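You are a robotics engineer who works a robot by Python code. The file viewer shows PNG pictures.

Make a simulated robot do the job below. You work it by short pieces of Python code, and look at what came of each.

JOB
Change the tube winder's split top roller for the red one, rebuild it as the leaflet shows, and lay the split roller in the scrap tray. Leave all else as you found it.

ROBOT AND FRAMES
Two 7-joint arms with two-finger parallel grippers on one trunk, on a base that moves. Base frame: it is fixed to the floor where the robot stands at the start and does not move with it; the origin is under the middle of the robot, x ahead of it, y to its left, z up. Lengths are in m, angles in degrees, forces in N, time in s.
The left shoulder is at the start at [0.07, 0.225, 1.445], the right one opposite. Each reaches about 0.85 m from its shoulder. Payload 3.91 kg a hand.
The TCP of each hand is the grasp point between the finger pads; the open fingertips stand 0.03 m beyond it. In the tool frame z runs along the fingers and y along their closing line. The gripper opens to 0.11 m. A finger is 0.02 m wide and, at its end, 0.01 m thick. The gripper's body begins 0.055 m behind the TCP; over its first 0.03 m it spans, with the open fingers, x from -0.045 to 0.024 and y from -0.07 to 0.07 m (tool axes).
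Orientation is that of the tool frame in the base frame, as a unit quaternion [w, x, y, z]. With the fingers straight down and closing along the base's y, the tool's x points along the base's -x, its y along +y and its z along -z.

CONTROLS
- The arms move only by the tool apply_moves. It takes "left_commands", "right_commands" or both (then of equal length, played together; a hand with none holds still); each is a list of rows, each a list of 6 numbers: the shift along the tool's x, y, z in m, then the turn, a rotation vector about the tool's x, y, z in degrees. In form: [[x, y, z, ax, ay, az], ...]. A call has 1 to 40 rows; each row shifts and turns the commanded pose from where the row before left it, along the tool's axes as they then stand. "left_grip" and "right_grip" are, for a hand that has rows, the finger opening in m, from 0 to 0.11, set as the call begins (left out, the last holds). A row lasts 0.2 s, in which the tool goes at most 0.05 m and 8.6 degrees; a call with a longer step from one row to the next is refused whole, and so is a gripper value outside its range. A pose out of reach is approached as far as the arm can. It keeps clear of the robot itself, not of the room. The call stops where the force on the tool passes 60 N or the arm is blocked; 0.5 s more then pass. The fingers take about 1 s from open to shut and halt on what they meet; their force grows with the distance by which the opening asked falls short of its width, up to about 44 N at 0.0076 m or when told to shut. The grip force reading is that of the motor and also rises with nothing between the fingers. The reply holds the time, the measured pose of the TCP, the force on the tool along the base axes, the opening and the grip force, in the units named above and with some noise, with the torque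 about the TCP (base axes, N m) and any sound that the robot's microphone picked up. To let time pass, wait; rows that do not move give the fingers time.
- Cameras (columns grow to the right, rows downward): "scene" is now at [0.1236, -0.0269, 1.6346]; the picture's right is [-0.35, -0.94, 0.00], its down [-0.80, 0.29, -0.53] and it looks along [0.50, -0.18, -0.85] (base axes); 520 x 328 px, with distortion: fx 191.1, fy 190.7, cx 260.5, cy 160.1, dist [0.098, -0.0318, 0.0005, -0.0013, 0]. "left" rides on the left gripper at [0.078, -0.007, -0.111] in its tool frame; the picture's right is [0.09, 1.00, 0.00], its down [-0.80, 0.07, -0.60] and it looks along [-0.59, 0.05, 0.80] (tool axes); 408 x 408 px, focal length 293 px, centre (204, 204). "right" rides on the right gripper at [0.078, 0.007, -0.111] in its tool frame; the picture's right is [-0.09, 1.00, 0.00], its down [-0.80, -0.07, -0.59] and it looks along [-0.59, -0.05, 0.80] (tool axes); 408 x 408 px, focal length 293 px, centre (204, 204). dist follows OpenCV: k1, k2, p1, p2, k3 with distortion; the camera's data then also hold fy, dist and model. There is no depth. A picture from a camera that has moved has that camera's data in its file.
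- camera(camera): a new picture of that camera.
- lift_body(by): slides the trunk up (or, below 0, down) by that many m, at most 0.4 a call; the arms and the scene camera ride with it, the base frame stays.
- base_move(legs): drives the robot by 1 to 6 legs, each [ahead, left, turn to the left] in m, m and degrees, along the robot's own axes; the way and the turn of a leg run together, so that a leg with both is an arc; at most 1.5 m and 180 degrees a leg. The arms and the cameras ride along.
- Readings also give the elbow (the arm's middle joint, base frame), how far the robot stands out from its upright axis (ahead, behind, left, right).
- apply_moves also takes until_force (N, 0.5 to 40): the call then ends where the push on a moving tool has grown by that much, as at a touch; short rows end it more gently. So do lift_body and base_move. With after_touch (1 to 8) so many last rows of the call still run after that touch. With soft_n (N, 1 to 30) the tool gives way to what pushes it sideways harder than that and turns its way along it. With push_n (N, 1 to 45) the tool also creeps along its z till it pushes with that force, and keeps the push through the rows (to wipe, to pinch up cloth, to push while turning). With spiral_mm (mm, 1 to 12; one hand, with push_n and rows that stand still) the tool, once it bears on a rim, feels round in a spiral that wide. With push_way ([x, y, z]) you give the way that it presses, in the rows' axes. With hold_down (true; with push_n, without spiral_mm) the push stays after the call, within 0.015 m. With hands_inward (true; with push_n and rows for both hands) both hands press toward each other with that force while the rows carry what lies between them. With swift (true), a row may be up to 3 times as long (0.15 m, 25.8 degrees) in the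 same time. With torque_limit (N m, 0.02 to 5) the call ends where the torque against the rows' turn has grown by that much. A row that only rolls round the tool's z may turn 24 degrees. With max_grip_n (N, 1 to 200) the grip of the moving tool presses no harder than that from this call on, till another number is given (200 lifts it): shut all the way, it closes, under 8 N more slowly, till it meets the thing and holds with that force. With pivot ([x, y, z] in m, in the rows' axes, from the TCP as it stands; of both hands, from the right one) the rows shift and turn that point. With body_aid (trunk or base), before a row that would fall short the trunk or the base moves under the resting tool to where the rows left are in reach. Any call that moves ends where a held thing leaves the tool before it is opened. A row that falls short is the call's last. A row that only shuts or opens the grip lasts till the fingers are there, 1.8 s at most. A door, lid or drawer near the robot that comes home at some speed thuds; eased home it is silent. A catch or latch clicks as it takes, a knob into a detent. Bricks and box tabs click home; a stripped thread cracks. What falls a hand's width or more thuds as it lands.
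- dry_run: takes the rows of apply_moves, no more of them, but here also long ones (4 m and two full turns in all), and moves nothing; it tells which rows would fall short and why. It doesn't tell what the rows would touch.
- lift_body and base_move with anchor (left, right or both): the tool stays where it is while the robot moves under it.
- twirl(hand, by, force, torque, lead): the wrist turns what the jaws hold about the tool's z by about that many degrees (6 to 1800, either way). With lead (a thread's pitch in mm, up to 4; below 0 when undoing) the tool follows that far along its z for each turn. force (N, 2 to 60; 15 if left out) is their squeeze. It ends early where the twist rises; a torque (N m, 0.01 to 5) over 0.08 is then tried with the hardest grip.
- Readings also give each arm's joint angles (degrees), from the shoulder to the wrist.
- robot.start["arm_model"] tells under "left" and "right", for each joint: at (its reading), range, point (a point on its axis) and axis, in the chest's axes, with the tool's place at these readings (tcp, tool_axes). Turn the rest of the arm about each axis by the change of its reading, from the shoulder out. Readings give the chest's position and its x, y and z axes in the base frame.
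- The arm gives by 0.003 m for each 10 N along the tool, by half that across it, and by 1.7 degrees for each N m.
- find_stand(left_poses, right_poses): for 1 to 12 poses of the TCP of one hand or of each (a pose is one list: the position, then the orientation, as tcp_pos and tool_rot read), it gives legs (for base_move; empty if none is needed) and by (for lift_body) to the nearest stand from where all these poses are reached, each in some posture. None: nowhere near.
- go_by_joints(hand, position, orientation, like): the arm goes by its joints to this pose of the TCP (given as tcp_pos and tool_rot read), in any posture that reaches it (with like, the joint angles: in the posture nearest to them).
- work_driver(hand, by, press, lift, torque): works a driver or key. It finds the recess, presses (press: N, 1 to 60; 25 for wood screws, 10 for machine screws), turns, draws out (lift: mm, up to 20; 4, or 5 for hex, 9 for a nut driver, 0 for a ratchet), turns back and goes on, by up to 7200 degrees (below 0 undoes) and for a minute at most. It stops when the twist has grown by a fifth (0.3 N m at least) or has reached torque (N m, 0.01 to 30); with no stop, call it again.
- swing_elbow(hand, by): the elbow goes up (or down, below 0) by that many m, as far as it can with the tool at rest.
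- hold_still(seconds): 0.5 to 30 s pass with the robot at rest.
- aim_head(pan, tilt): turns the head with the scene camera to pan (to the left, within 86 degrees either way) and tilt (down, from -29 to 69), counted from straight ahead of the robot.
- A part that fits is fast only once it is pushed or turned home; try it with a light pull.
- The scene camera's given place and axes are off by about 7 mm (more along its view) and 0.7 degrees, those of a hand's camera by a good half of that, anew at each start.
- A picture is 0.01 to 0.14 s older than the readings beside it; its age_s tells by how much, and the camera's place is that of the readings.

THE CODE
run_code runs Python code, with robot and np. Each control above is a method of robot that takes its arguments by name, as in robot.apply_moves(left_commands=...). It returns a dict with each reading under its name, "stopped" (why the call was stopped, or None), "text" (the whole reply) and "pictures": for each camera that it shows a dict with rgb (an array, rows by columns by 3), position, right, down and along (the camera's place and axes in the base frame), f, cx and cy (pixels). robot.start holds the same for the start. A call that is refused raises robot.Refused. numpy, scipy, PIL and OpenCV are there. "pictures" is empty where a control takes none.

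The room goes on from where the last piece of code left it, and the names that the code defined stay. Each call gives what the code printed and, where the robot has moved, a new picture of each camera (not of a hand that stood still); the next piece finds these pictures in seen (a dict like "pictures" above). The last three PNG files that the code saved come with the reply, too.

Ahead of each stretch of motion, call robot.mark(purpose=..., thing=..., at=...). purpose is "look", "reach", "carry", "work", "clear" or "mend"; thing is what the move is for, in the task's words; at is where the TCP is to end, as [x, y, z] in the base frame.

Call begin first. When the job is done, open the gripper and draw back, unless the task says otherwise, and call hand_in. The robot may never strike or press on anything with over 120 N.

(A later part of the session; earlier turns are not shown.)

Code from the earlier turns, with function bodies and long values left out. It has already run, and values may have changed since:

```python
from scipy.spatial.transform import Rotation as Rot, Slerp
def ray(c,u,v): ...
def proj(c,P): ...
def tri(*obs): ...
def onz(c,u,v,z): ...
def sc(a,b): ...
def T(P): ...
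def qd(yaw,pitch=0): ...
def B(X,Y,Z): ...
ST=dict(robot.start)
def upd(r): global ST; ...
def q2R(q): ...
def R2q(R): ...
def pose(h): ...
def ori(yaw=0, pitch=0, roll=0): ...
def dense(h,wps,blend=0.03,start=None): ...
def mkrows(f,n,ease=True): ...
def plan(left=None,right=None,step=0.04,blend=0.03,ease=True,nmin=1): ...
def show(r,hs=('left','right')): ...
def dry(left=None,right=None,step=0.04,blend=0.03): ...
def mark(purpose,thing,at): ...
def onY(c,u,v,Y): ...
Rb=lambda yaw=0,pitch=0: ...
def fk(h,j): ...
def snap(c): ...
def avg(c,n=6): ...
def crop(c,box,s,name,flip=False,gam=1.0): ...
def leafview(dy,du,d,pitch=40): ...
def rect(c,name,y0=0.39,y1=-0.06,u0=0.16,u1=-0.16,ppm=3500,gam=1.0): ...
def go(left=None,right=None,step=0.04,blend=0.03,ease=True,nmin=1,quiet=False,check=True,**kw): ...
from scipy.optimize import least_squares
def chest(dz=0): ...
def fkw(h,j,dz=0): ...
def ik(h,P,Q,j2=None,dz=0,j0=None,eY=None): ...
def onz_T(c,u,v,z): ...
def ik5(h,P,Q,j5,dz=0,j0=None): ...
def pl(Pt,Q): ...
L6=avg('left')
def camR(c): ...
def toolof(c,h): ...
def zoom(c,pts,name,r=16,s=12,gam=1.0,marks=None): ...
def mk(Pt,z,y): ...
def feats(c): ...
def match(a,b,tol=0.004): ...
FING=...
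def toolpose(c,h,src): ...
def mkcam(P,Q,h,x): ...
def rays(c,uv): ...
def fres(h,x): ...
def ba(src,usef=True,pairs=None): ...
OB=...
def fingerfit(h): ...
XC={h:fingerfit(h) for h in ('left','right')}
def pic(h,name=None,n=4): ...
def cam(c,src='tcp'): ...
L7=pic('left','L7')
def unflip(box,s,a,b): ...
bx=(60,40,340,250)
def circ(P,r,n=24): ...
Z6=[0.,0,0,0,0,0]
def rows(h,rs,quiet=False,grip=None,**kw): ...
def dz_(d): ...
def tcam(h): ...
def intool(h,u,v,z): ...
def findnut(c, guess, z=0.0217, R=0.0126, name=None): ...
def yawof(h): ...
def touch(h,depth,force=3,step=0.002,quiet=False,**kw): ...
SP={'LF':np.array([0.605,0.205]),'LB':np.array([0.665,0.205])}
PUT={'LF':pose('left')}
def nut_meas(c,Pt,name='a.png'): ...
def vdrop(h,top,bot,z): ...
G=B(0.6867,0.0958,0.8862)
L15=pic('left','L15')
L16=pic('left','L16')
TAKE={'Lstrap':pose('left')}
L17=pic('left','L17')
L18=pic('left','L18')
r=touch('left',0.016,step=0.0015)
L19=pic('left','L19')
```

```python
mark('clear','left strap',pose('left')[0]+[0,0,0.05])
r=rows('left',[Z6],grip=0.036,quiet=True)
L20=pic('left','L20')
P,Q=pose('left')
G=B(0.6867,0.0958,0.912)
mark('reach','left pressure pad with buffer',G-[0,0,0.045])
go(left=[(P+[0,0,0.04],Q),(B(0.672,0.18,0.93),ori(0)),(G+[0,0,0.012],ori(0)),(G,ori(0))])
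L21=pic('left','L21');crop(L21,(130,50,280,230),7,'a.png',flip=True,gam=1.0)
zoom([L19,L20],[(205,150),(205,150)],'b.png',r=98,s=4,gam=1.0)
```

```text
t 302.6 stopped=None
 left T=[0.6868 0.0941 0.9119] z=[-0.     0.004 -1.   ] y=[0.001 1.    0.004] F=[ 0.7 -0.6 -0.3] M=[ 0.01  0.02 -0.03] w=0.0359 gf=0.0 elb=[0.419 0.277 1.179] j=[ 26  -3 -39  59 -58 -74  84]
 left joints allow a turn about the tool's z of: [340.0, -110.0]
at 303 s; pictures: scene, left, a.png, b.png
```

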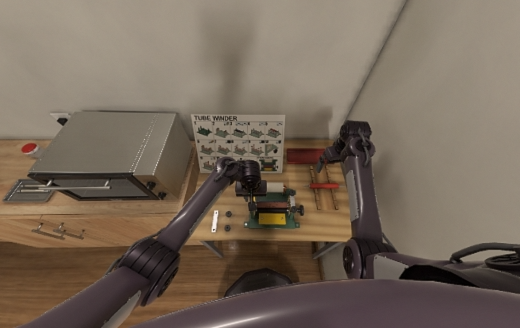

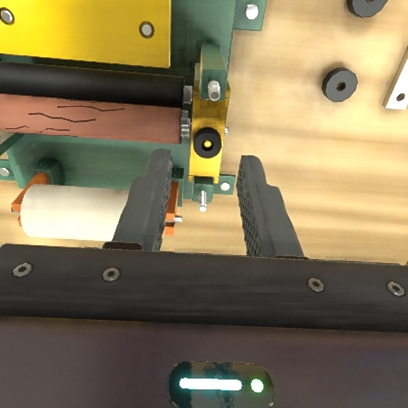

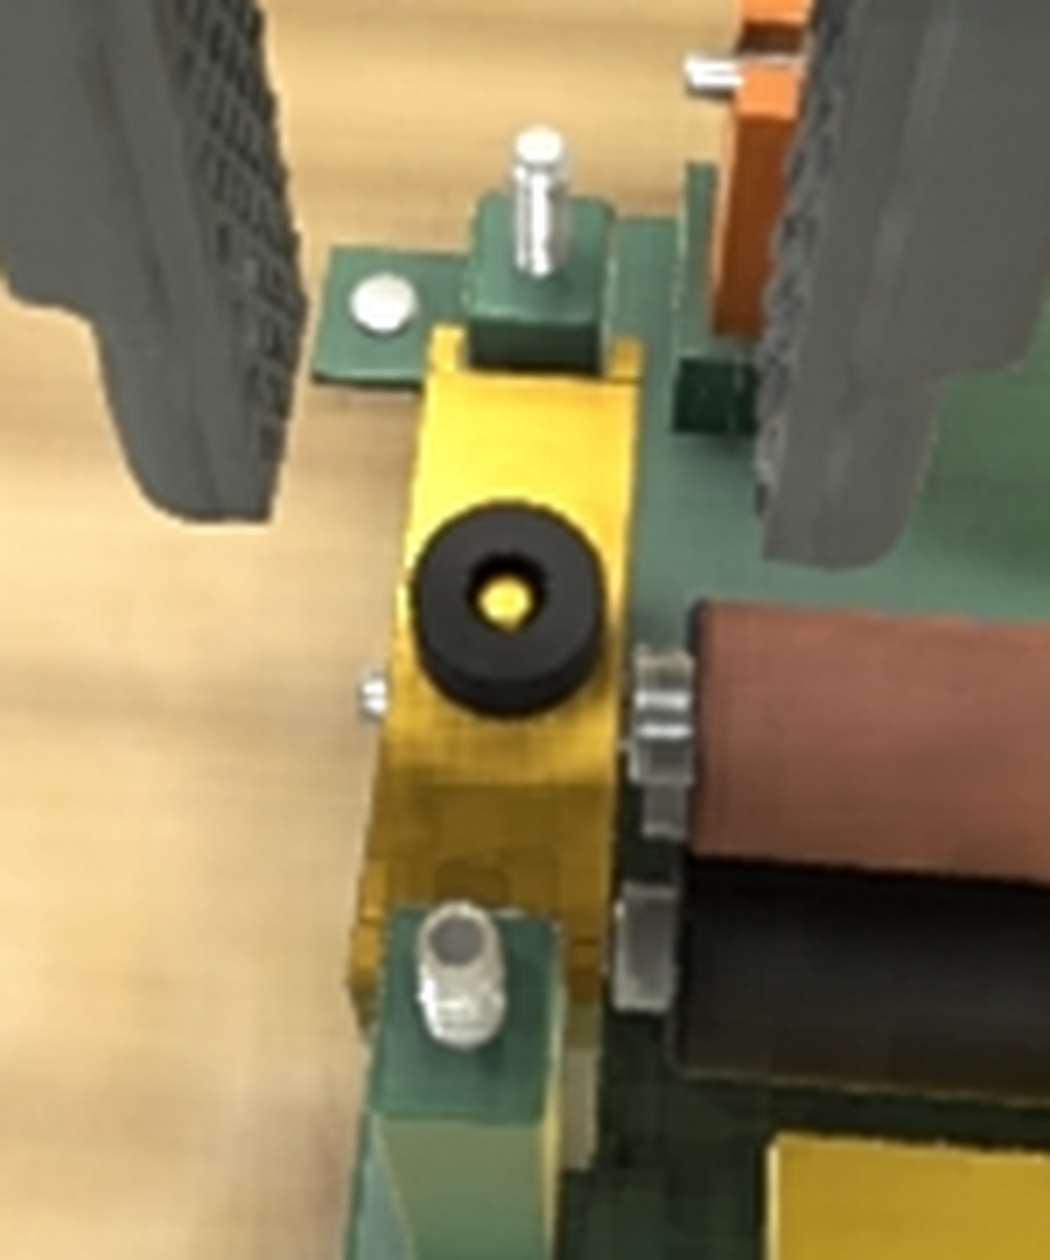

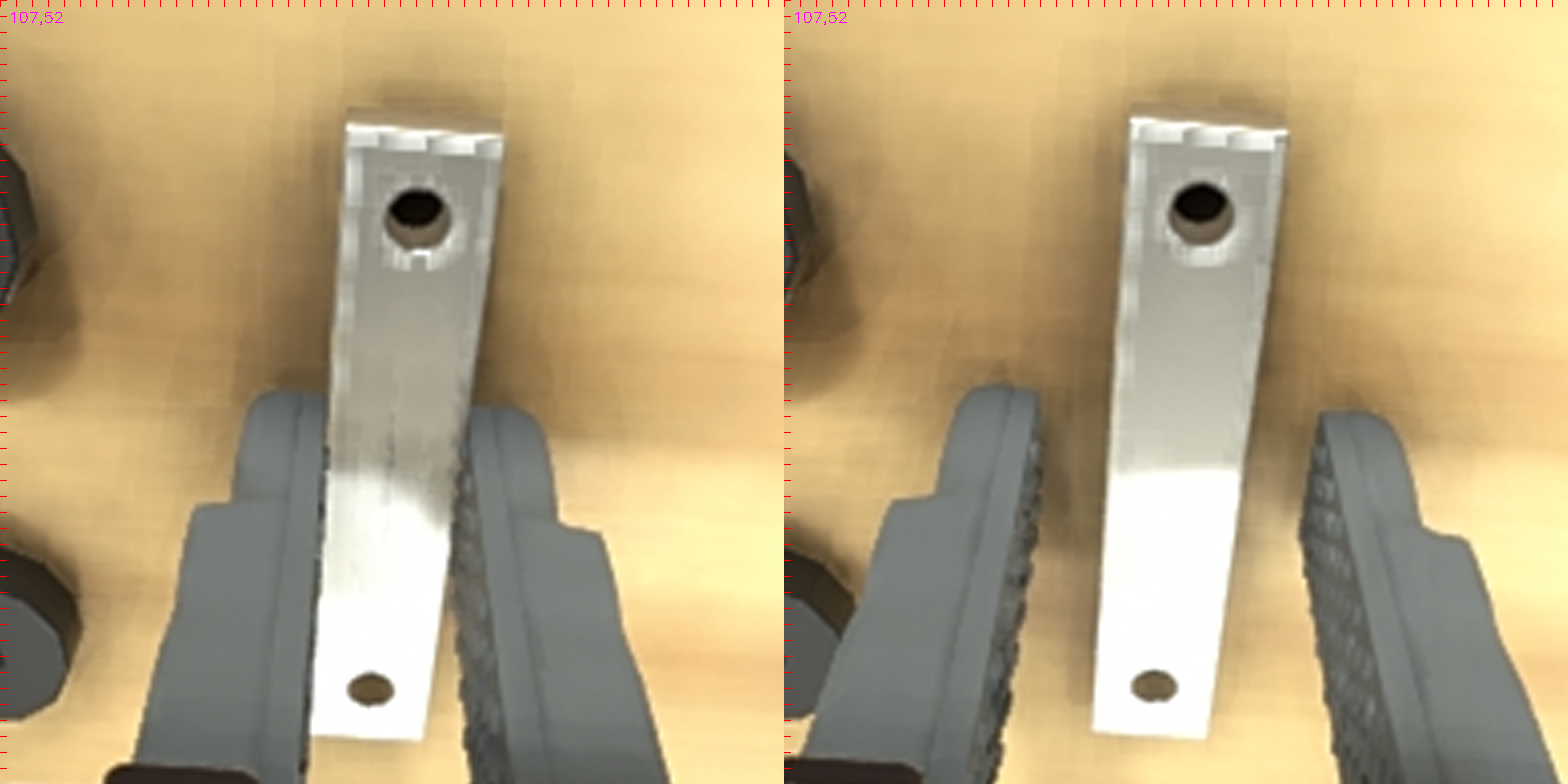

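```python
b18=(0,50,150,240);b21=(130,50,280,230)
def both(c):
    h=c.get('h','left');(P1,Q1),(P2,Q2)=toolpose(c,h,'tcp'),toolpose(c,h,'cam')
    o=mkcam(0.6*P1+0.4*P2,Rot.concatenate([Q1,Q2]).mean(),h,XC[h]);o['rgb']=c['rgb'];return o
pp={'buffer':((683,417),(508,592)),'studF':((888,718),(458,942)),'padBL':((487,232),(428,378)),'padBR':((680,240),(637,381)),'earFL':((605,785),(349,985)),'postFfrontL':((737,892),(371,1113)),'postFfrontR':((900,890),(551,1125)),'postBfrontL':((548,170),(469,312)),'postBfrontR':((678,175),(603,318)),'boltBL':((120,228),(383,302)),'shaft':((437,548),(368,693)),'yellowBL':((880,972),(778,1138))}
for n,(a,b) in pp.items():
    print(n,*[ '%s %s'%(T(P),e) for P,e in [tri((f(L18),*unflip(b18,7,*a)),(f(L21),*unflip(b21,7,*b))) for f in (cam,both)]])
c=cam(L18)
print('pad side top/bottom',onY(c,*unflip(b18,7,597,735),0.1072),onY(c,*unflip(b18,7,535,790),0.1072),onY(c,*unflip(b18,7,605,790),0.1072),onY(c,*unflip(b18,7,550,848),0.1072))
```

```text
buffer [0.687  0.096  0.8531] [0.0002, 0.0002] [0.687  0.0961 0.854 ] [0.0, 0.0]
studF [0.6512 0.0961 0.8699] [0.0003, 0.0003] [0.6515 0.0962 0.8707] [0.0004, 0.0004]
padBL [0.713  0.1065 0.8452] [0.0002, 0.0002] [0.713  0.1064 0.8462] [0.0, 0.0]
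padBR [0.7159 0.0856 0.8422] [0.0001, 0.0001] [0.7158 0.0857 0.8433] [0.0001, 0.0001]
earFL [0.6545 0.1065 0.8454] [0.0002, 0.0002] [0.6548 0.1065 0.8464] [0.0001, 0.0001]
postFfrontL [0.6427 0.1024 0.8548] [0.0, 0.0] [0.643  0.1025 0.8557] [0.0002, 0.0002]
postFfrontR [0.6438 0.089  0.8534] [0.0006, 0.0006] [0.6441 0.0891 0.8543] [0.0004, 0.0004]
postBfrontL [0.7162 0.1024 0.8522] [0.0002, 0.0002] [0.7161 0.1024 0.8532] [0.0004, 0.0004]
postBfrontR [0.7171 0.0893 0.8515] [0.0001, 0.0001] [0.717  0.0894 0.8524] [0.0003, 0.0003]
boltBL [0.7741 0.124  0.7631] [0.0, 0.0] [0.7738 0.1238 0.7647] [0.0002, 0.0002]
shaft [0.6865 0.1102 0.8279] [0.0002, 0.0002] [0.6866 0.1102 0.829 ] [0.0004, 0.0004]
yellowBL [0.6528 0.0679 0.8105] [0.0, 0.0] [0.653  0.0681 0.8118] [0.0002, 0.0002]
pad side top/bottom [0.6583 0.1072 0.8474] [0.6592 0.1072 0.833 ] [0.6537 0.1072 0.8467] [0.6535 0.1072 0.8338]
at 303 s; pictures: none, as the robot has not moved
```

```python
def tang(c,uvs):
    # lines (in the X-z plane) of rays tangent to a cylinder along Y
    out=[]
    for uv in uvs:
        o,d=ray(c,*uv);o=T(o);d=T(d);n=np.array([d[2],-d[0]]);n/=np.linalg.norm(n);out.append((n,n@o[[0,2]]))
    return out
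l=tang(cam(L21),[unflip(b21,7,750,605),unflip(b21,7,750,859)])
for zc in (0.826,0.828,0.83):
    xs=[(k-n[1]*zc)/n[0] for n,k in l];print(zc,xs,np.mean(xs),abs(xs[0]-xs[1])/2*abs(l[0][0][0]+l[1][0][0])/2)
print(onz_T(cam(L21),*unflip(b21,7,700,730),0.839),onz_T(cam(L21),*unflip(b21,7,635,720),0.834))
print(onz_T(cam(L21),*unflip(b21,7,508,592),0.854))
```

```text
0.826 [np.float64(0.6998973519864803), np.float64(0.6738280685742921)] 0.6868627102803861 0.01208386017196206
0.828 [np.float64(0.6989613067305309), np.float64(0.6731594321894092)] 0.6860603694599701 0.011959908494594561
0.83 [np.float64(0.6980252614745815), np.float64(0.6724907958045263)] 0.685258028639554 0.011835956817227064
[0.681  0.0779 0.839 ] [0.6835 0.0839 0.834 ]
[0.6864 0.0959 0.854 ]
at 303 s; pictures: none, as the robot has not moved
```

```python
G=B(0.6866,0.096,0.8712)
go(left=[(G+[0,0,0.006],ori(0))],step=0.018,left_grip=0.031,quiet=True)
r=go(left=[(G,ori(0))],step=0.002,ease=False,until_force=4)
L22=pic('left','L22')
r=rows('left',[Z6,Z6],grip=0.0)
L23=pic('left','L23');TAKE['Lpad']=pose('left')
zoom([L22,L23],[(205,165),(205,165)],'a.png',r=78,s=5,gam=1.0)
```

```text
t 304.9 stopped=None
 left T=[0.6869 0.0962 0.8724] z=[ 0.008 -0.001 -1.   ] y=[-0.007  1.    -0.001] F=[0.5 0.8 0.3] M=[ 0.02  0.01 -0.02] w=0.0308 gf=0.0 elb=[0.421 0.282 1.185] j=[ 28  -2 -46  53 -49 -66  79]
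 left joints allow a turn about the tool's z of: [330.0, -90.0]
t 305.9 stopped=None
 left T=[0.6871 0.0964 0.8724] z=[ 0.004  0.    -1.   ] y=[-0.007  1.     0.   ] F=[-0.3  0.7  0.3] M=[ 0.    0.03 -0.02] w=0.0202 gf=44.5 elb=[0.425 0.281 1.185] j=[ 28  -2 -46  53 -49 -66  79]
 left joints allow a turn about the tool's z of: [330.0, -90.0]
at 306 s; pictures: scene, left, a.png
```

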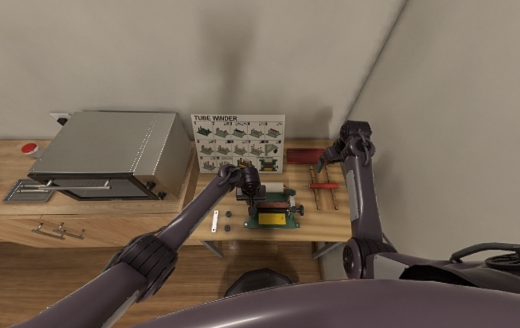

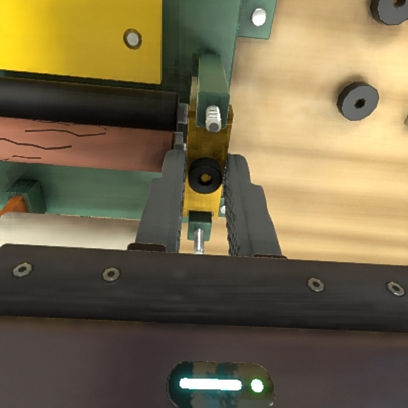

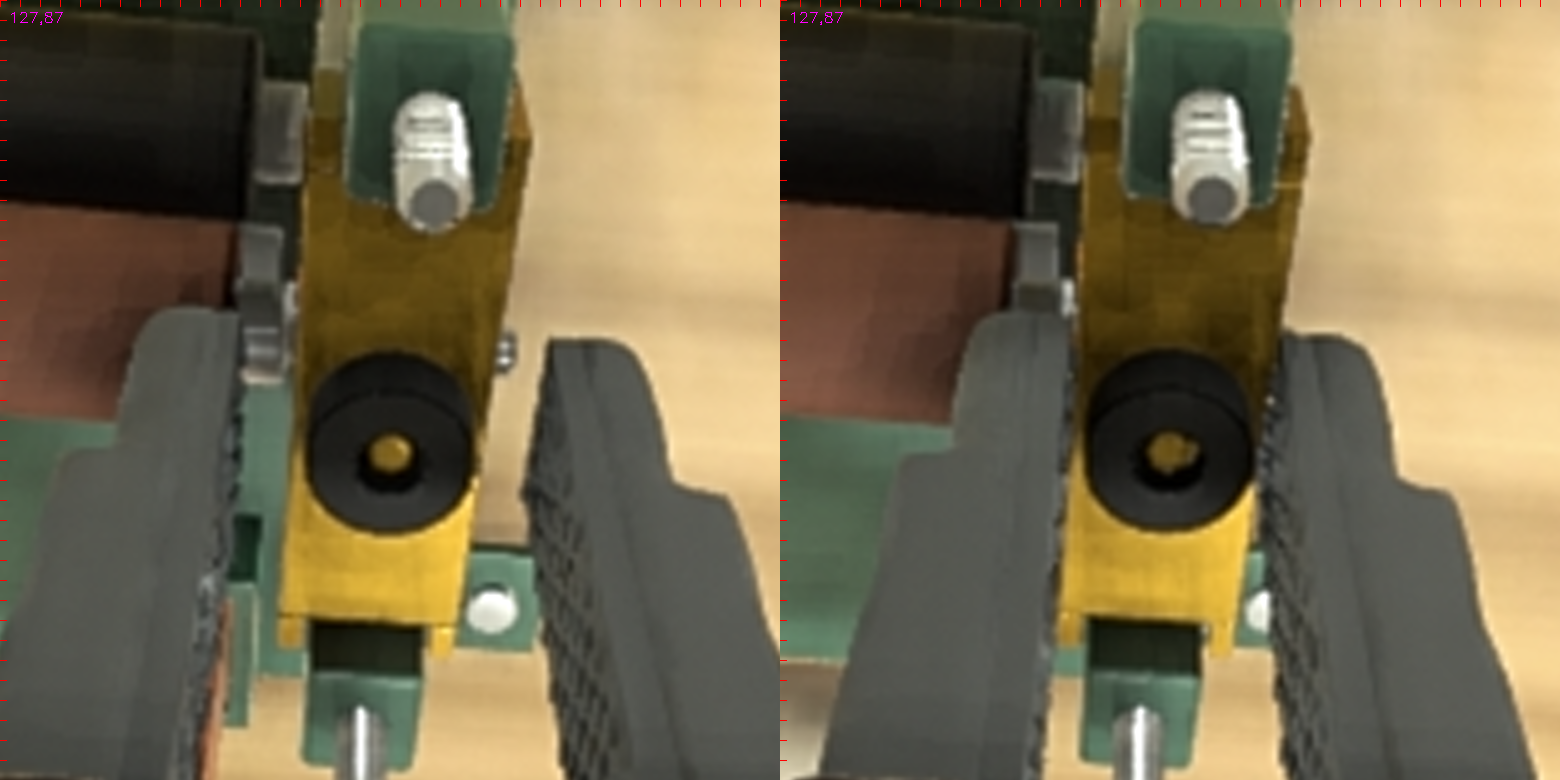

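```python
SP['Lpad']=np.array([0.635,0.318])
mark('carry','left pressure pad with buffer',B(*SP['Lpad'],0.80))
r=rows('left',[dz_(-0.003)]*2+[dz_(-0.004)]*6,until_force=10)
L24=pic('left','L24')
zoom([L23,L24],[(205,150),(205,150)],'a.png',r=98,s=4,gam=1.0)
```

```text
t 307.8 stopped=None
 left T=[0.6873 0.0957 0.902 ] z=[ 0.004 -0.002 -1.   ] y=[-0.007  1.    -0.002] F=[-0.3 -0.4 -1. ] M=[-0.02 -0.02 -0.04] w=0.0202 gf=43.8 elb=[0.418 0.284 1.181] j=[ 26  -2 -40  59 -56 -72  82]
 left joints allow a turn about the tool's z of: [340.0, -110.0]
at 308 s; pictures: scene, left, a.png
```

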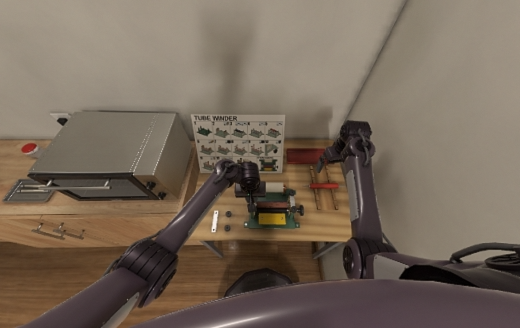

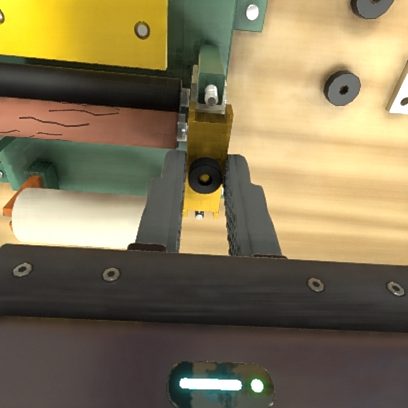

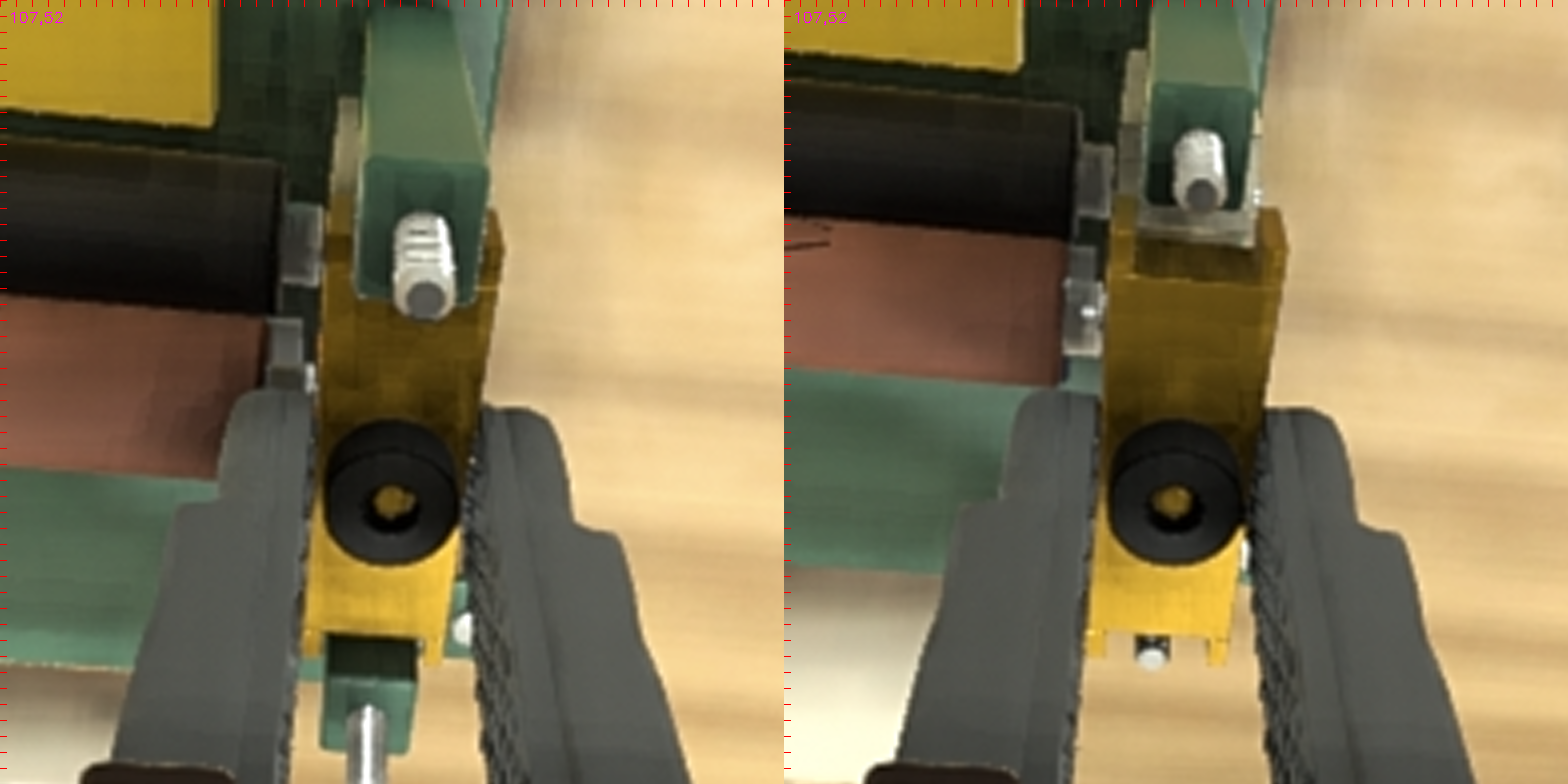

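```python
P,Q=pose('left')
go(left=[(P+[0,0,0.035],ori(0)),(B(0.66,0.2,0.925),ori(0)),(B(*SP['Lpad'],0.86),ori(0)),(B(*SP['Lpad'],0.812),ori(0))],step=0.035,blend=0.025)
r=touch('left',0.021,step=0.0015)
assert r['stopped']
PUT['Lpad']=pose('left')
L25=pic('left','L25')
zoom([L24,L25],[(205,150),(205,150)],'a.png',r=98,s=4,gam=1.0)
```

```text
t 311.2 stopped=None
 left T=[0.6343 0.3181 0.8127] z=[ 0.002 -0.002 -1.   ] y=[ 0.003  1.    -0.002] F=[ 0.   0.4 -2. ] M=[-0.03 -0.01  0.  ] w=0.0202 gf=44.4 elb=[0.343 0.39  1.172] j=[ 15  20 -31  62 -46 -55  58]
 left joints allow a turn about the tool's z of: [310.0, -180.0]
t 313.9 stopped=stopped in row 11 (left hand): the force on the tool changed by as much as was asked; the commanded pose now lies on the row's line, as far along as the tool got
 left T=[0.6341 0.3183 0.7983] z=[ 0.004 -0.002 -1.   ] y=[ 0.003  1.    -0.002] F=[-0.   0.1 -0.6] M=[ 0.04  0.01 -0.01] w=0.0202 gf=44.3 elb=[0.348 0.385 1.174] j=[ 16  20 -32  58 -44 -53  56]
 left joints allow a turn about the tool's z of: [310.0, -170.0] | stopped in row 11 (left hand): the force on the tool changed by as much as was asked; the commanded pose now lies on the row's line, as far along as the tool got
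at 314 s; pictures: scene, left, a.png
```

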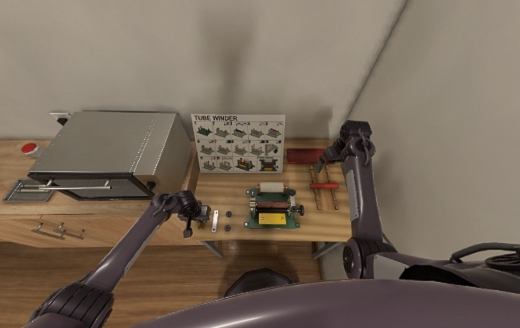

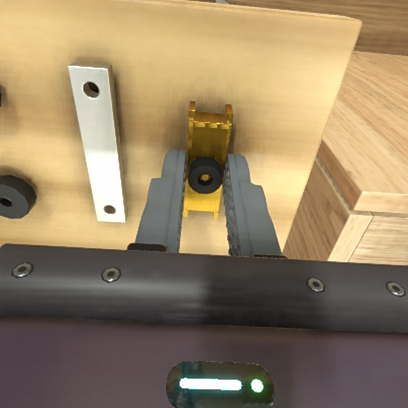

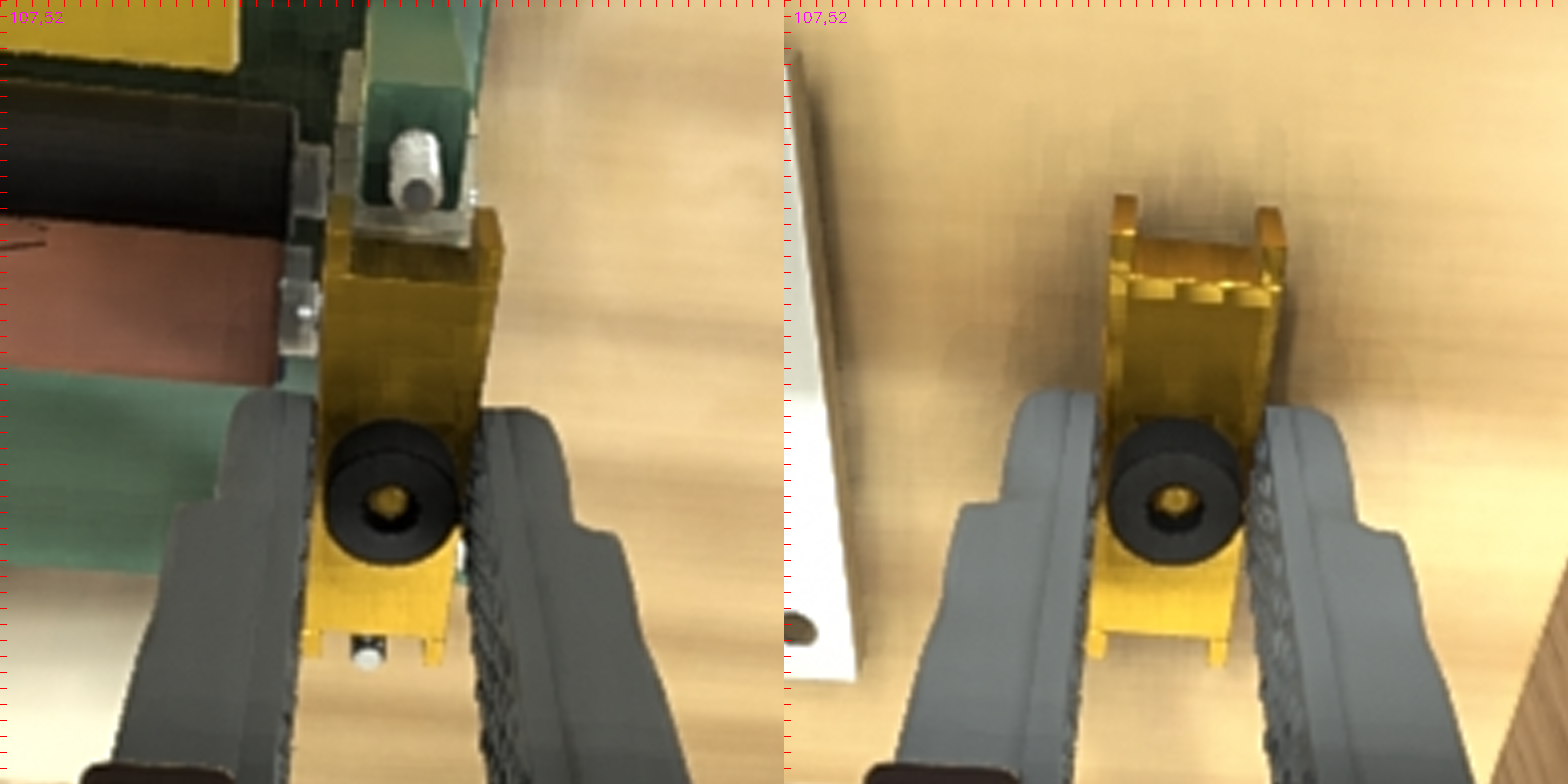

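```python
mark('clear','left pressure pad with buffer',B(0.60,0.28,1.04))
r=rows('left',[Z6],grip=0.036,quiet=True)
L26=pic('left','L26')
P,Q=pose('left')
lw=[(P+[0,0,0.06],Q),(B(0.60,0.28,1.04),ori(0))]
rw=[(B(0.75,-0.17,0.945),ori(5)),(B(0.675,-0.10,0.945),ori(0))]
dry(left=lw,right=rw)
```

```text
every row is in reach
at 315 s; pictures: scene, left
```

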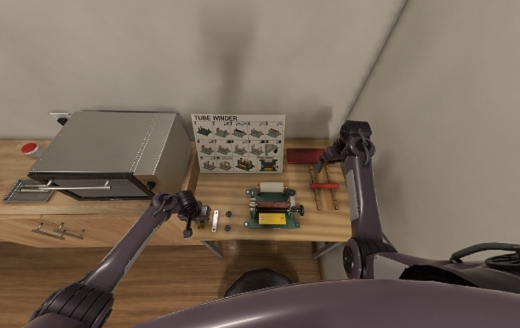

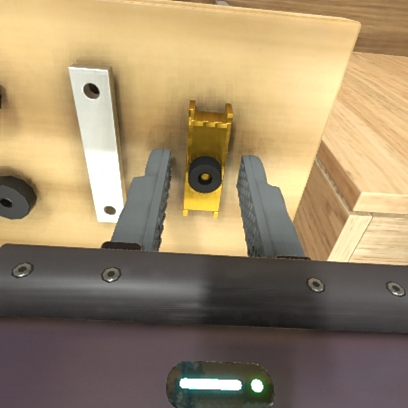

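```python
R2=pic('right','R2')
mark('reach','right front thumb nut',B(0.651,-0.074,0.895))
go(left=lw,right=rw,right_grip=0.046)
R3=pic('right','R3');crop(R3,(60,0,408,260),4,'a.png',flip=True,gam=0.8)
```

```text
t 319.6 stopped=None
 left T=[0.6012 0.2804 1.0403] z=[-0.003  0.006 -1.   ] y=[0.005 1.    0.006] F=[ 0.3  0.7 -0.3] M=[-0.02 -0.01  0.  ] w=0.0367 gf=0.1 elb=[0.462 0.509 1.406] j=[  82   43 -108  110  -70  -14  145]
 right T=[ 0.6737 -0.0993  0.9465] z=[ 0.002 -0.004 -1.   ] y=[-0.003  1.    -0.004] F=[-0.3  0.   0.6] M=[ 0.02 -0.02  0.  ] w=0.0458 gf=0.0 elb=[ 0.319 -0.176  1.144] j=[-11   1  -3 103  10 -92   4]
 left joints allow a turn about the tool's z of: [330.0, -30.0] | right joints allow a turn about the tool's z of: [220.0, -240.0]
at 320 s; pictures: scene, right, left, a.png
```

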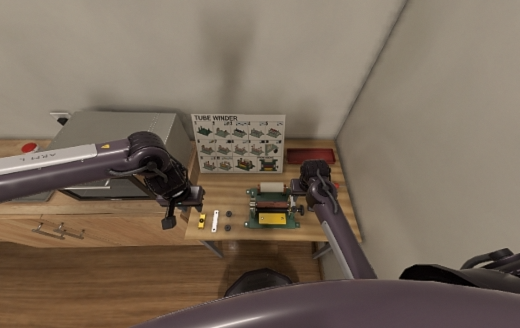

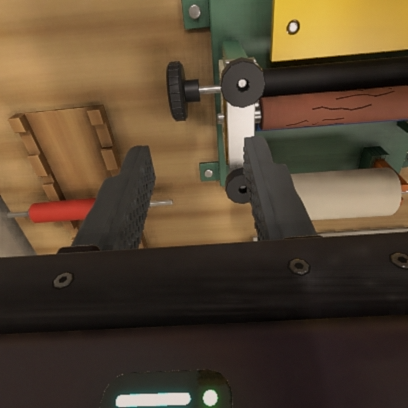

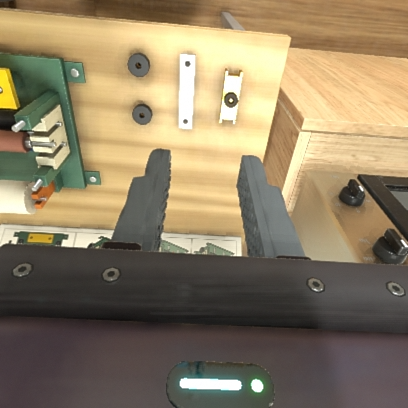

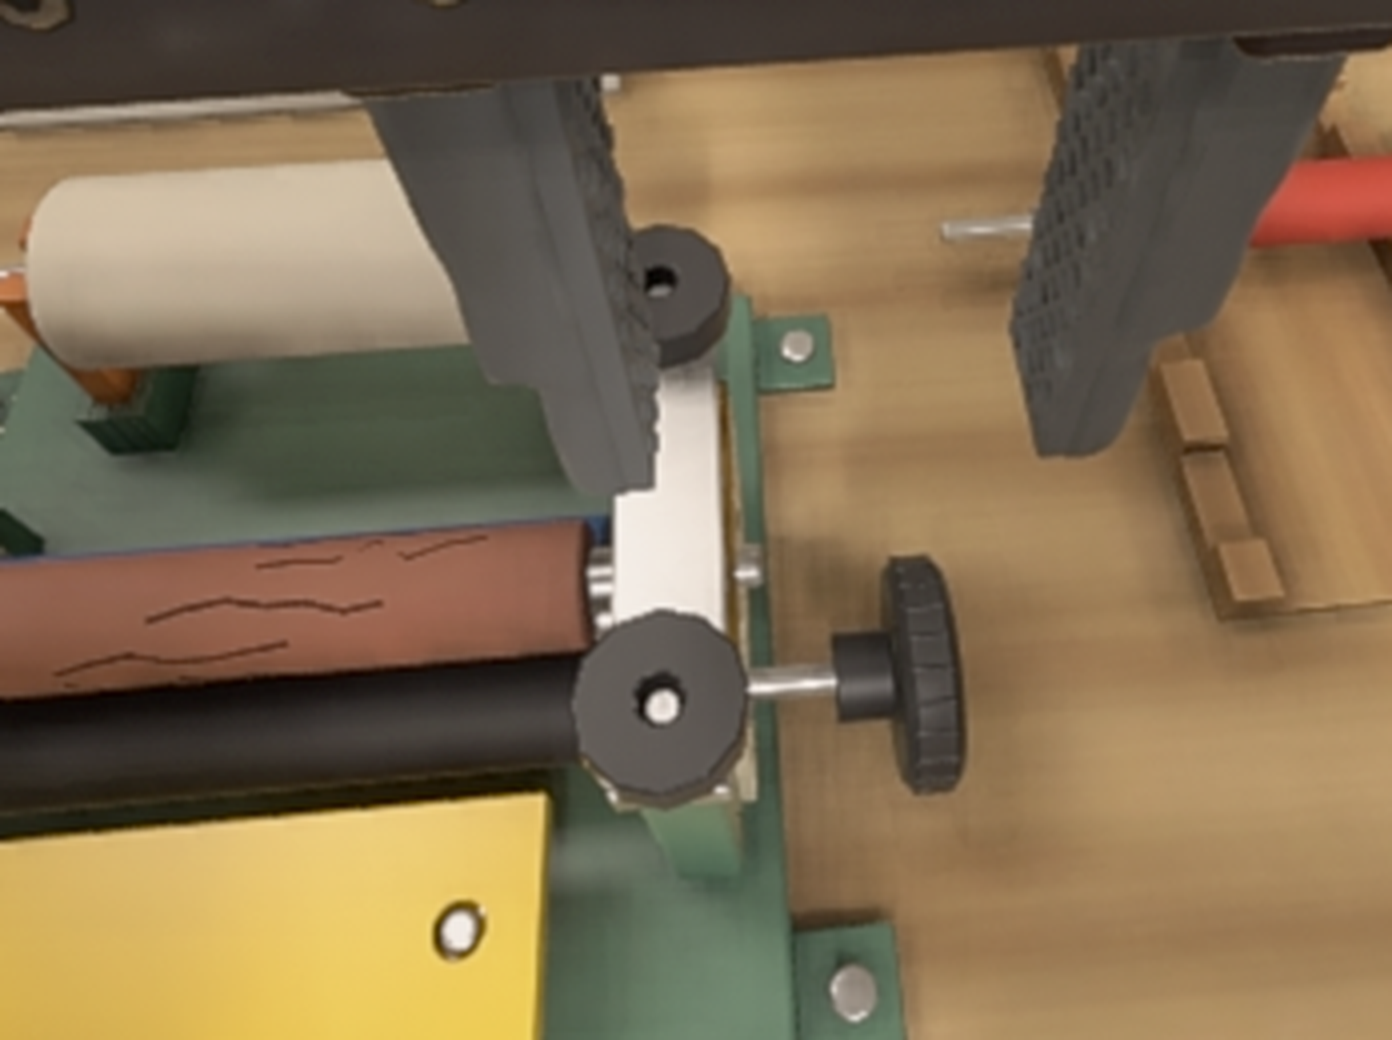

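```python
b=(60,0,408,260);c=cam(R3)
print('RF',onz_T(c,*unflip(b,4,660,697),0.8735),'RB',onz_T(c,*unflip(b,4,660,281),0.8735),'dia',np.linalg.norm(onz_T(c,*unflip(b,4,573,703),0.8735)-onz_T(c,*unflip(b,4,748,690),0.8735)))
print('bolts',onz_T(c,*unflip(b,4,853,990),0.765),onz_T(c,*unflip(b,4,796,344),0.765),'yellow corner',onz_T(c,*unflip(b,4,549,795),0.811),'yR',onz_T(c,*unflip(b,4,459,930),0.811))
print('left cam: ',onz_T(cam(L6),*OB['bFL']['L6'],0.765),onz_T(cam(L6),*OB['bBL']['L6'],0.765),onz_T(cam(L6),*OB['yL']['L6'],0.811),onz_T(cam(L6),26,25,0.811))
w=XC['right'][6];z=XC['right'][7];hw=R3['w']/2
m=proj(tcam('right'),np.array([[w,-hw,z],[-w,-hw,z],[w,hw,z],[-w,hw,z]]))
zoom(R3,[(150,162),(246,155)],'a.png',r=30,s=12,gam=0.7,marks=m)
```

```text
RF [ 0.652  -0.0718  0.8735] RB [ 0.7246 -0.0723  0.8735] dia 0.025187486281125222
bolts [ 0.6208 -0.0993  0.765 ] [ 0.7742 -0.0994  0.765 ] yellow corner [ 0.6533 -0.0445  0.811 ] yR [ 0.6328 -0.0299  0.811 ]
left cam:  [0.6198 0.1241 0.765 ] [0.7726 0.1237 0.765 ] [0.6323 0.0542 0.811 ] [ 0.6324 -0.0289  0.811 ]
at 320 s; pictures: a.png
```

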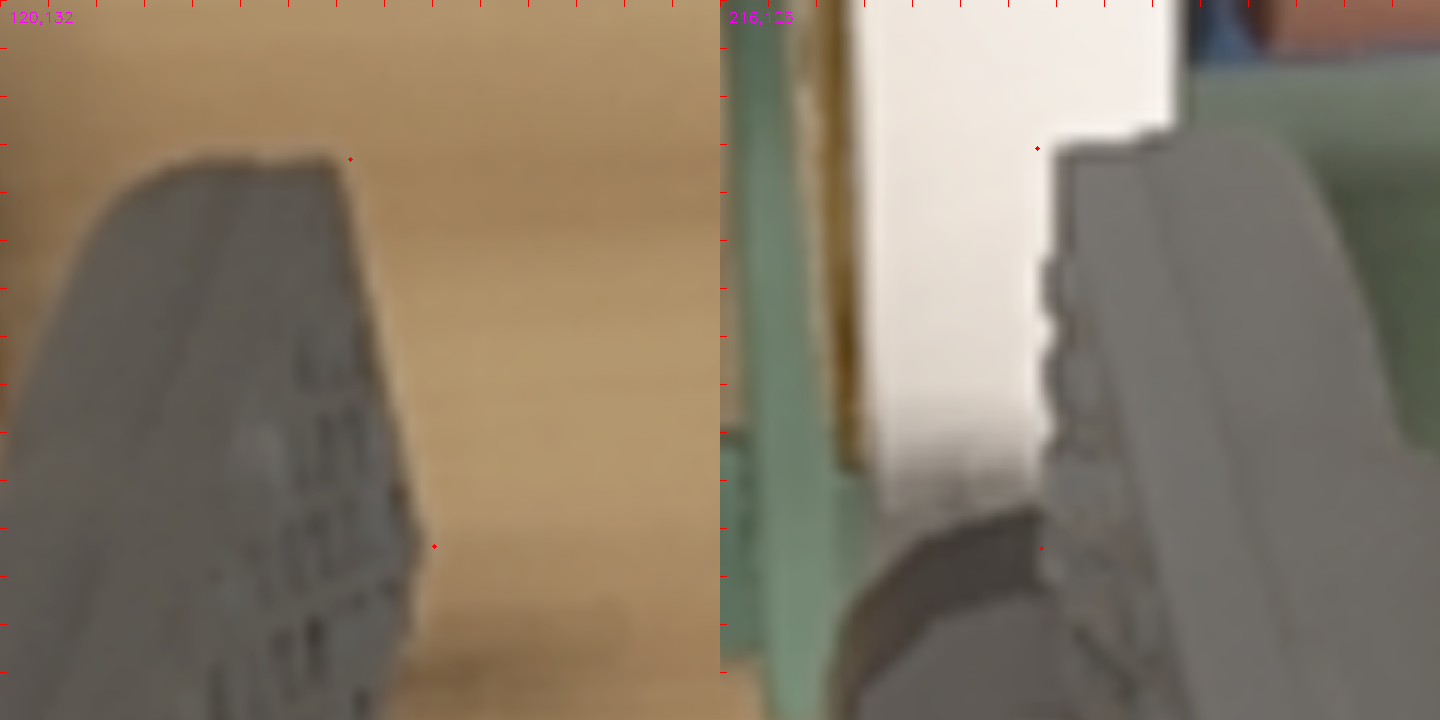

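```python
F2={'right':(R3['w'],[(120+337/12,132+160/12),(120+425/12,132+550/12),(216+336/12,125+148/12),None]),
    'left':(L7['w'],[unflip(bx,5,894,502),None,unflip(bx,5,445,468),unflip(bx,5,474,318)])}
def fingerfit2(h):
    def f(x):
        c=mkcam(np.zeros(3),Rot.identity(),h,x);w,z,g=x[6:9];res=[]
        for op,pts in ((0.1101,FING[h]),F2[h]):
            hw=op/2+g;m=proj(c,np.array([[w,-hw,z],[-w,-hw,z],[w,hw,z],[-w,hw,z]]))
            res+=[m[i]-np.array(q) for i,q in enumerate(pts) if q is not None]
        f.r=np.concatenate(res)
        return np.r_[f.r*2,x[:3]/0.006,x[3:6]/0.007,(w-0.0095)/0.0005,(z-0.03)/0.0004,g/0.002]
    s=least_squares(f,np.r_[np.zeros(6),0.01,0.03,0],x_scale=0.01);f(s.x);print(h,s.x[:3]*1000,np.degrees(s.x[3:6]),s.x[6:],f.r.round(1));return s.x
XC0=dict(XC)
XC={h:fingerfit2(h) for h in ('left','right')}
for n,(a,b_) in pp.items():
    if n in('buffer','studF','boltBL','yellowBL','shaft','padBL'): print(n,T(tri((both(L18),*unflip(b18,7,*a)),(both(L21),*unflip(b21,7,*b_)))[0]))
for z in (0.8735,0.876):
    print(z,'LF',onz_T(both(L7),*OB['LF']['L7'],z),onz_T(both(L6),*OB['LF']['L6'],z),onz_T(both(L7),*OB['LB']['L7'],z),onz_T(both(L6),*OB['LB']['L6'],z),'RF',onz_T(both(R3),*unflip(b,4,660,697),z),'RB',onz_T(both(R3),*unflip(b,4,660,281),z))
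print('yellow',T(tri((both(R3),*unflip(b,4,459,930)),(both(L6),26,25))[0]))
```

```text
left [ 1.1072 -0.5515  0.3119] [ 0.0397 -0.1002  0.2779] [0.0096 0.03   0.0009] [-0.1  0.2  0.  -0.1  0.   0.2 -0.2  0.3  0.1 -0.1  0.1 -0.3 -0.  -0.2]
right [-7.3733  2.0925  5.6699] [-0.124   0.137   0.2267] [0.0095 0.03   0.0011] [ 0.5  0.  -0.3  0.1  0.  -0.1  0.1  0.3 -0.   0.  -0.3 -0.2 -0.2 -0.1]
buffer [0.6856 0.096  0.8562]
studF [0.6501 0.0961 0.8729]
padBL [0.7116 0.1063 0.8483]
boltBL [0.7724 0.1236 0.7669]
shaft [0.6852 0.11   0.8311]
yellowBL [0.6516 0.068  0.814 ]
0.8735 LF [0.6513 0.0966 0.8735] [0.651  0.0954 0.8735] [0.725  0.0966 0.8735] [0.724  0.0954 0.8735] RF [ 0.6509 -0.0712  0.8735] RB [ 0.7245 -0.0717  0.8735]
0.876 LF [0.6501 0.0965 0.876 ] [0.6503 0.0956 0.876 ] [0.7226 0.0964 0.876 ] [0.7224 0.0955 0.876 ] RF [ 0.6502 -0.0715  0.876 ] RB [ 0.7228 -0.0719  0.876 ]
yellow [ 0.631  -0.0294  0.8136]
at 320 s; pictures: none, as the robot has not moved
```

```python
NUT={'LF':np.array([0.6503,0.096,0.8757]),'LB':np.array([0.7226,0.096,0.8757]),'RF':np.array([0.6503,-0.0716,0.8757]),'RB':np.array([0.7226,-0.0718,0.8757])}
G=B(*(NUT['RF']+[0,0,0.042]))
go(right=[(G+[0,0,0.008],ori(12)),(G,ori(15))],step=0.025,right_grip=0.038)
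R4=pic('right','R4');m=nut_meas(R4,NUT['RF']);print(m)
```

```text
t 321.3 stopped=None
 right T=[ 0.6509 -0.0711  0.9176] z=[-0.004 -0.001 -1.   ] y=[-0.258  0.966  0.   ] F=[-0.5  0.7  0.2] M=[0.   0.   0.02] w=0.0381 gf=0.0 elb=[ 0.305 -0.178  1.148] j=[-13   2  -7 100   5 -87  -2]
 right joints allow a turn about the tool's z of: [160.0, -250.0]
(array([ 0.6511, -0.0711,  0.8757]), array([-0.0004, -0.0001,  0.0419]), np.float64(0.0036615860506153974))
at 321 s; pictures: scene, right, a.png
```

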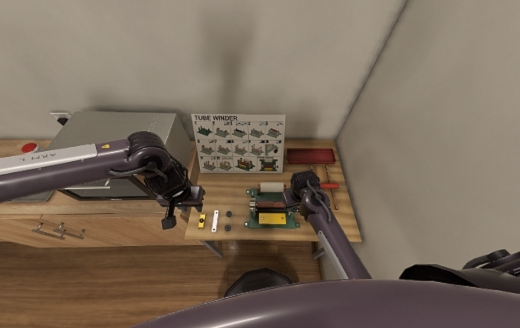

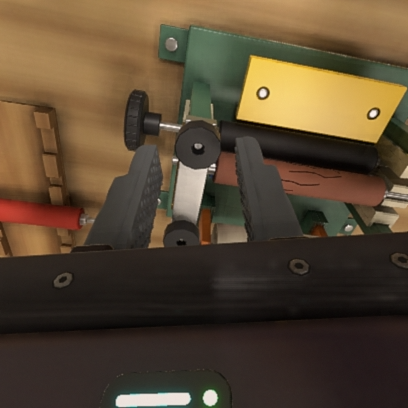

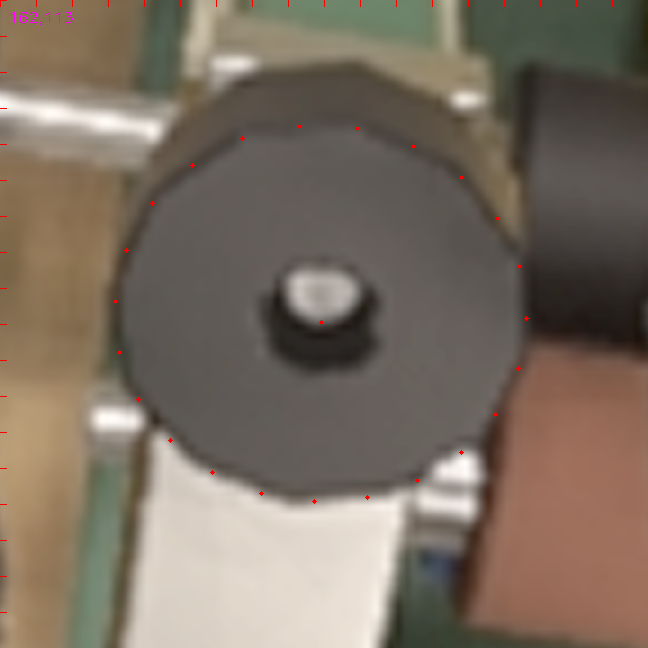

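```python
def recentre(h,key,ztop,tol=0.0012):
    c=pic(h);Pt=np.r_[NUT[key][:2],ztop];P,Q=c['tool']
    z=P[2]-ztop;uv=proj(tcam(h),np.array([0,0,z]))[0]
    C,_=findnut(c,uv,z);C,_=findnut(c,proj(tcam(h),C)[0],z);C,_=findnut(c,proj(tcam(h),C)[0],z,name='a.png')
    print('nut in tool',C);return C
def unscrew(h,key,by=-1800):
    r=upd(robot.twirl(hand=h,by=by,force=20,torque=0.6,lead=-1.0));show(r,[h]);return r
P,Q=pose('right')
G=P+Q.apply([-0.0003,0,P[2]-0.8975])
go(right=[(G,ori(15))],step=0.012,right_grip=0.036)
recentre('right','RF',0.8757)
mark('work','right front thumb nut',G+[0,0,0.008])
r=unscrew('right','RF')
C=recentre('right','RF',0.8757-r['fingers rolled']/360*0.001)
```

```text
t 322.4 stopped=None
 right T=[ 0.6502 -0.0727  0.8966] z=[-0.001  0.006 -1.   ] y=[-0.258  0.966  0.006] F=[-0.1 -0.1 -0.2] M=[ 0.02  0.01 -0.02] w=0.0358 gf=0.0 elb=[ 0.305 -0.174  1.15 ] j=[-13   1  -6  97   4 -84  -2]
 right joints allow a turn about the tool's z of: [110.0, -290.0]
nut in tool [-0.0001  0.0003  0.0209]
t 330.4 stopped=the arm was blocked; the commanded pose is now the measured one
 right T=[ 0.6489 -0.0714  0.8975] z=[-0.002  0.007 -1.   ] y=[ 1.    -0.025 -0.002] F=[-0.7 -1.2 -0.4] M=[ 0.03 -0.06  0.02] w=0.0233 gf=19.2 elb=[ 0.459 -0.302  1.201] j=[  15   34  -40   88  -73  -52 -150]
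 the right forearm leant on something, up to 15 N | stops so far: 1 | stopped: the arm was blocked; the commanded pose is now the measured one | fingers rolled: -226.0 | strokes: 2
nut in tool [-0.0015 -0.0004  0.0212]
at 330 s; pictures: scene, right, a.png
```

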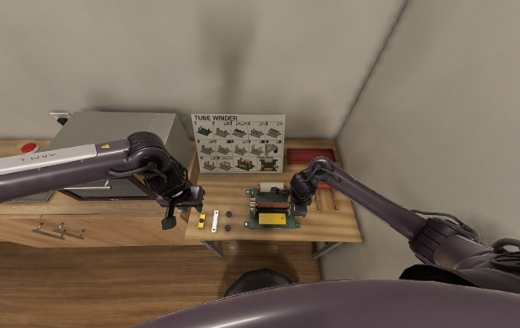

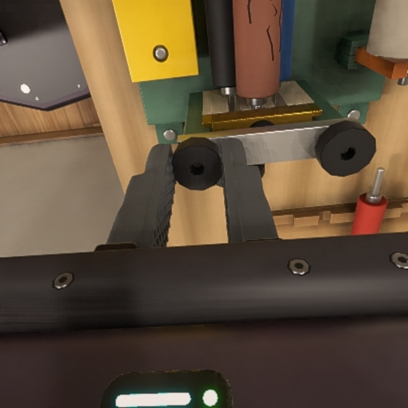

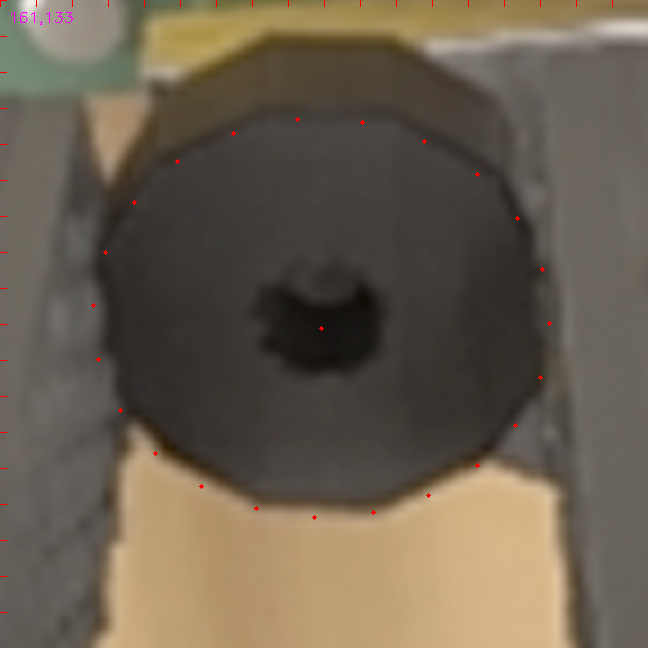

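```python
mark('mend','right front thumb nut',pose('right')[0])
r=rows('right',[Z6],grip=0.037,quiet=True)
r=rows('right',[[0,0,0,0,0,15]]*6)
r=upd(robot.swing_elbow(hand='right',by=-0.05));show(r,['right']);print(yawof('right'))
```

```text
t 332.8 stopped=None
 right T=[ 0.6491 -0.071   0.8978] z=[-0.003  0.008 -1.   ] y=[-0.023 -1.    -0.008] F=[ 0.1 -0.7 -0.1] M=[-0.01  0.03 -0.04] w=0.0375 gf=0.1 elb=[ 0.4  -0.25  1.16] j=[  2  20 -15  88 -74 -69 -79]
 right joints allow a turn about the tool's z of: [300.0, -120.0] | stops so far: 1
t 333.7 stopped=None
 right T=[ 0.6492 -0.0712  0.8971] z=[-0.004  0.006 -1.   ] y=[-0.025 -1.    -0.006] F=[-0.4  0.9  0.5] M=[-0.    0.01  0.03] w=0.0375 gf=0.1 elb=[ 0.387 -0.24   1.152] j=[  0  16 -11  88 -72 -73 -86]
 right hand out of reach, approached as far as the arm can: row 1 | stops so far: 1
178.5651934378556
at 334 s; pictures: scene, right
```

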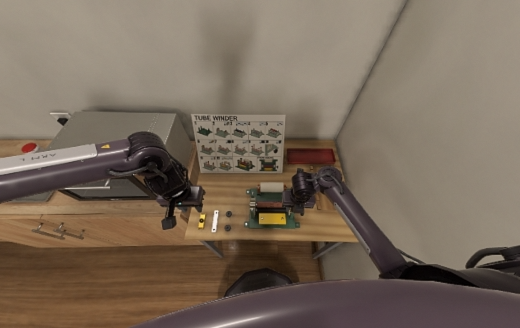

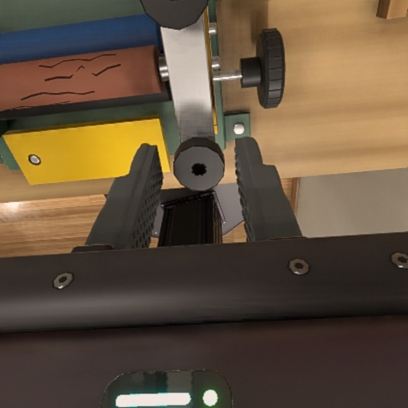

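```python
r=rows('right',[[0,0,0,0,0,20]]*6);print(yawof('right'))
if T(np.array(ST['right_elbow']))[1]>-0.24:
    r=rows('right',[[0,0,0,0,0,20]]*5);print(yawof('right'))
C=recentre('right','RF',0.8763)
```

```text
t 335.3 stopped=None
 right T=[ 0.6496 -0.0704  0.8982] z=[ 0.002  0.004 -1.   ] y=[-0.851  0.526  0.   ] F=[-0.1 -0.1 -0.5] M=[-0.01 -0.01 -0.05] w=0.0375 gf=0.2 elb=[ 0.315 -0.184  1.146] j=[-12   3  -4  96 -20 -83 -24]
 right joints allow a turn about the tool's z of: [170.0, -240.0] | stops so far: 1
58.29698238726004
t 336.8 stopped=None
 right T=[ 0.6497 -0.0704  0.8979] z=[-0.001  0.002 -1.   ] y=[0.662 0.75  0.001] F=[ 0.1  0.  -0.3] M=[-0.03  0.01 -0.01] w=0.0375 gf=0.0 elb=[ 0.31  -0.159  1.145] j=[-12  -2 -10  96  28 -83  33]
 right joints allow a turn about the tool's z of: [70.0, -340.0] | stops so far: 1
-41.45149994085428
nut in tool [-0.0015 -0.0013  0.0216]
at 337 s; pictures: scene, right, a.png
```

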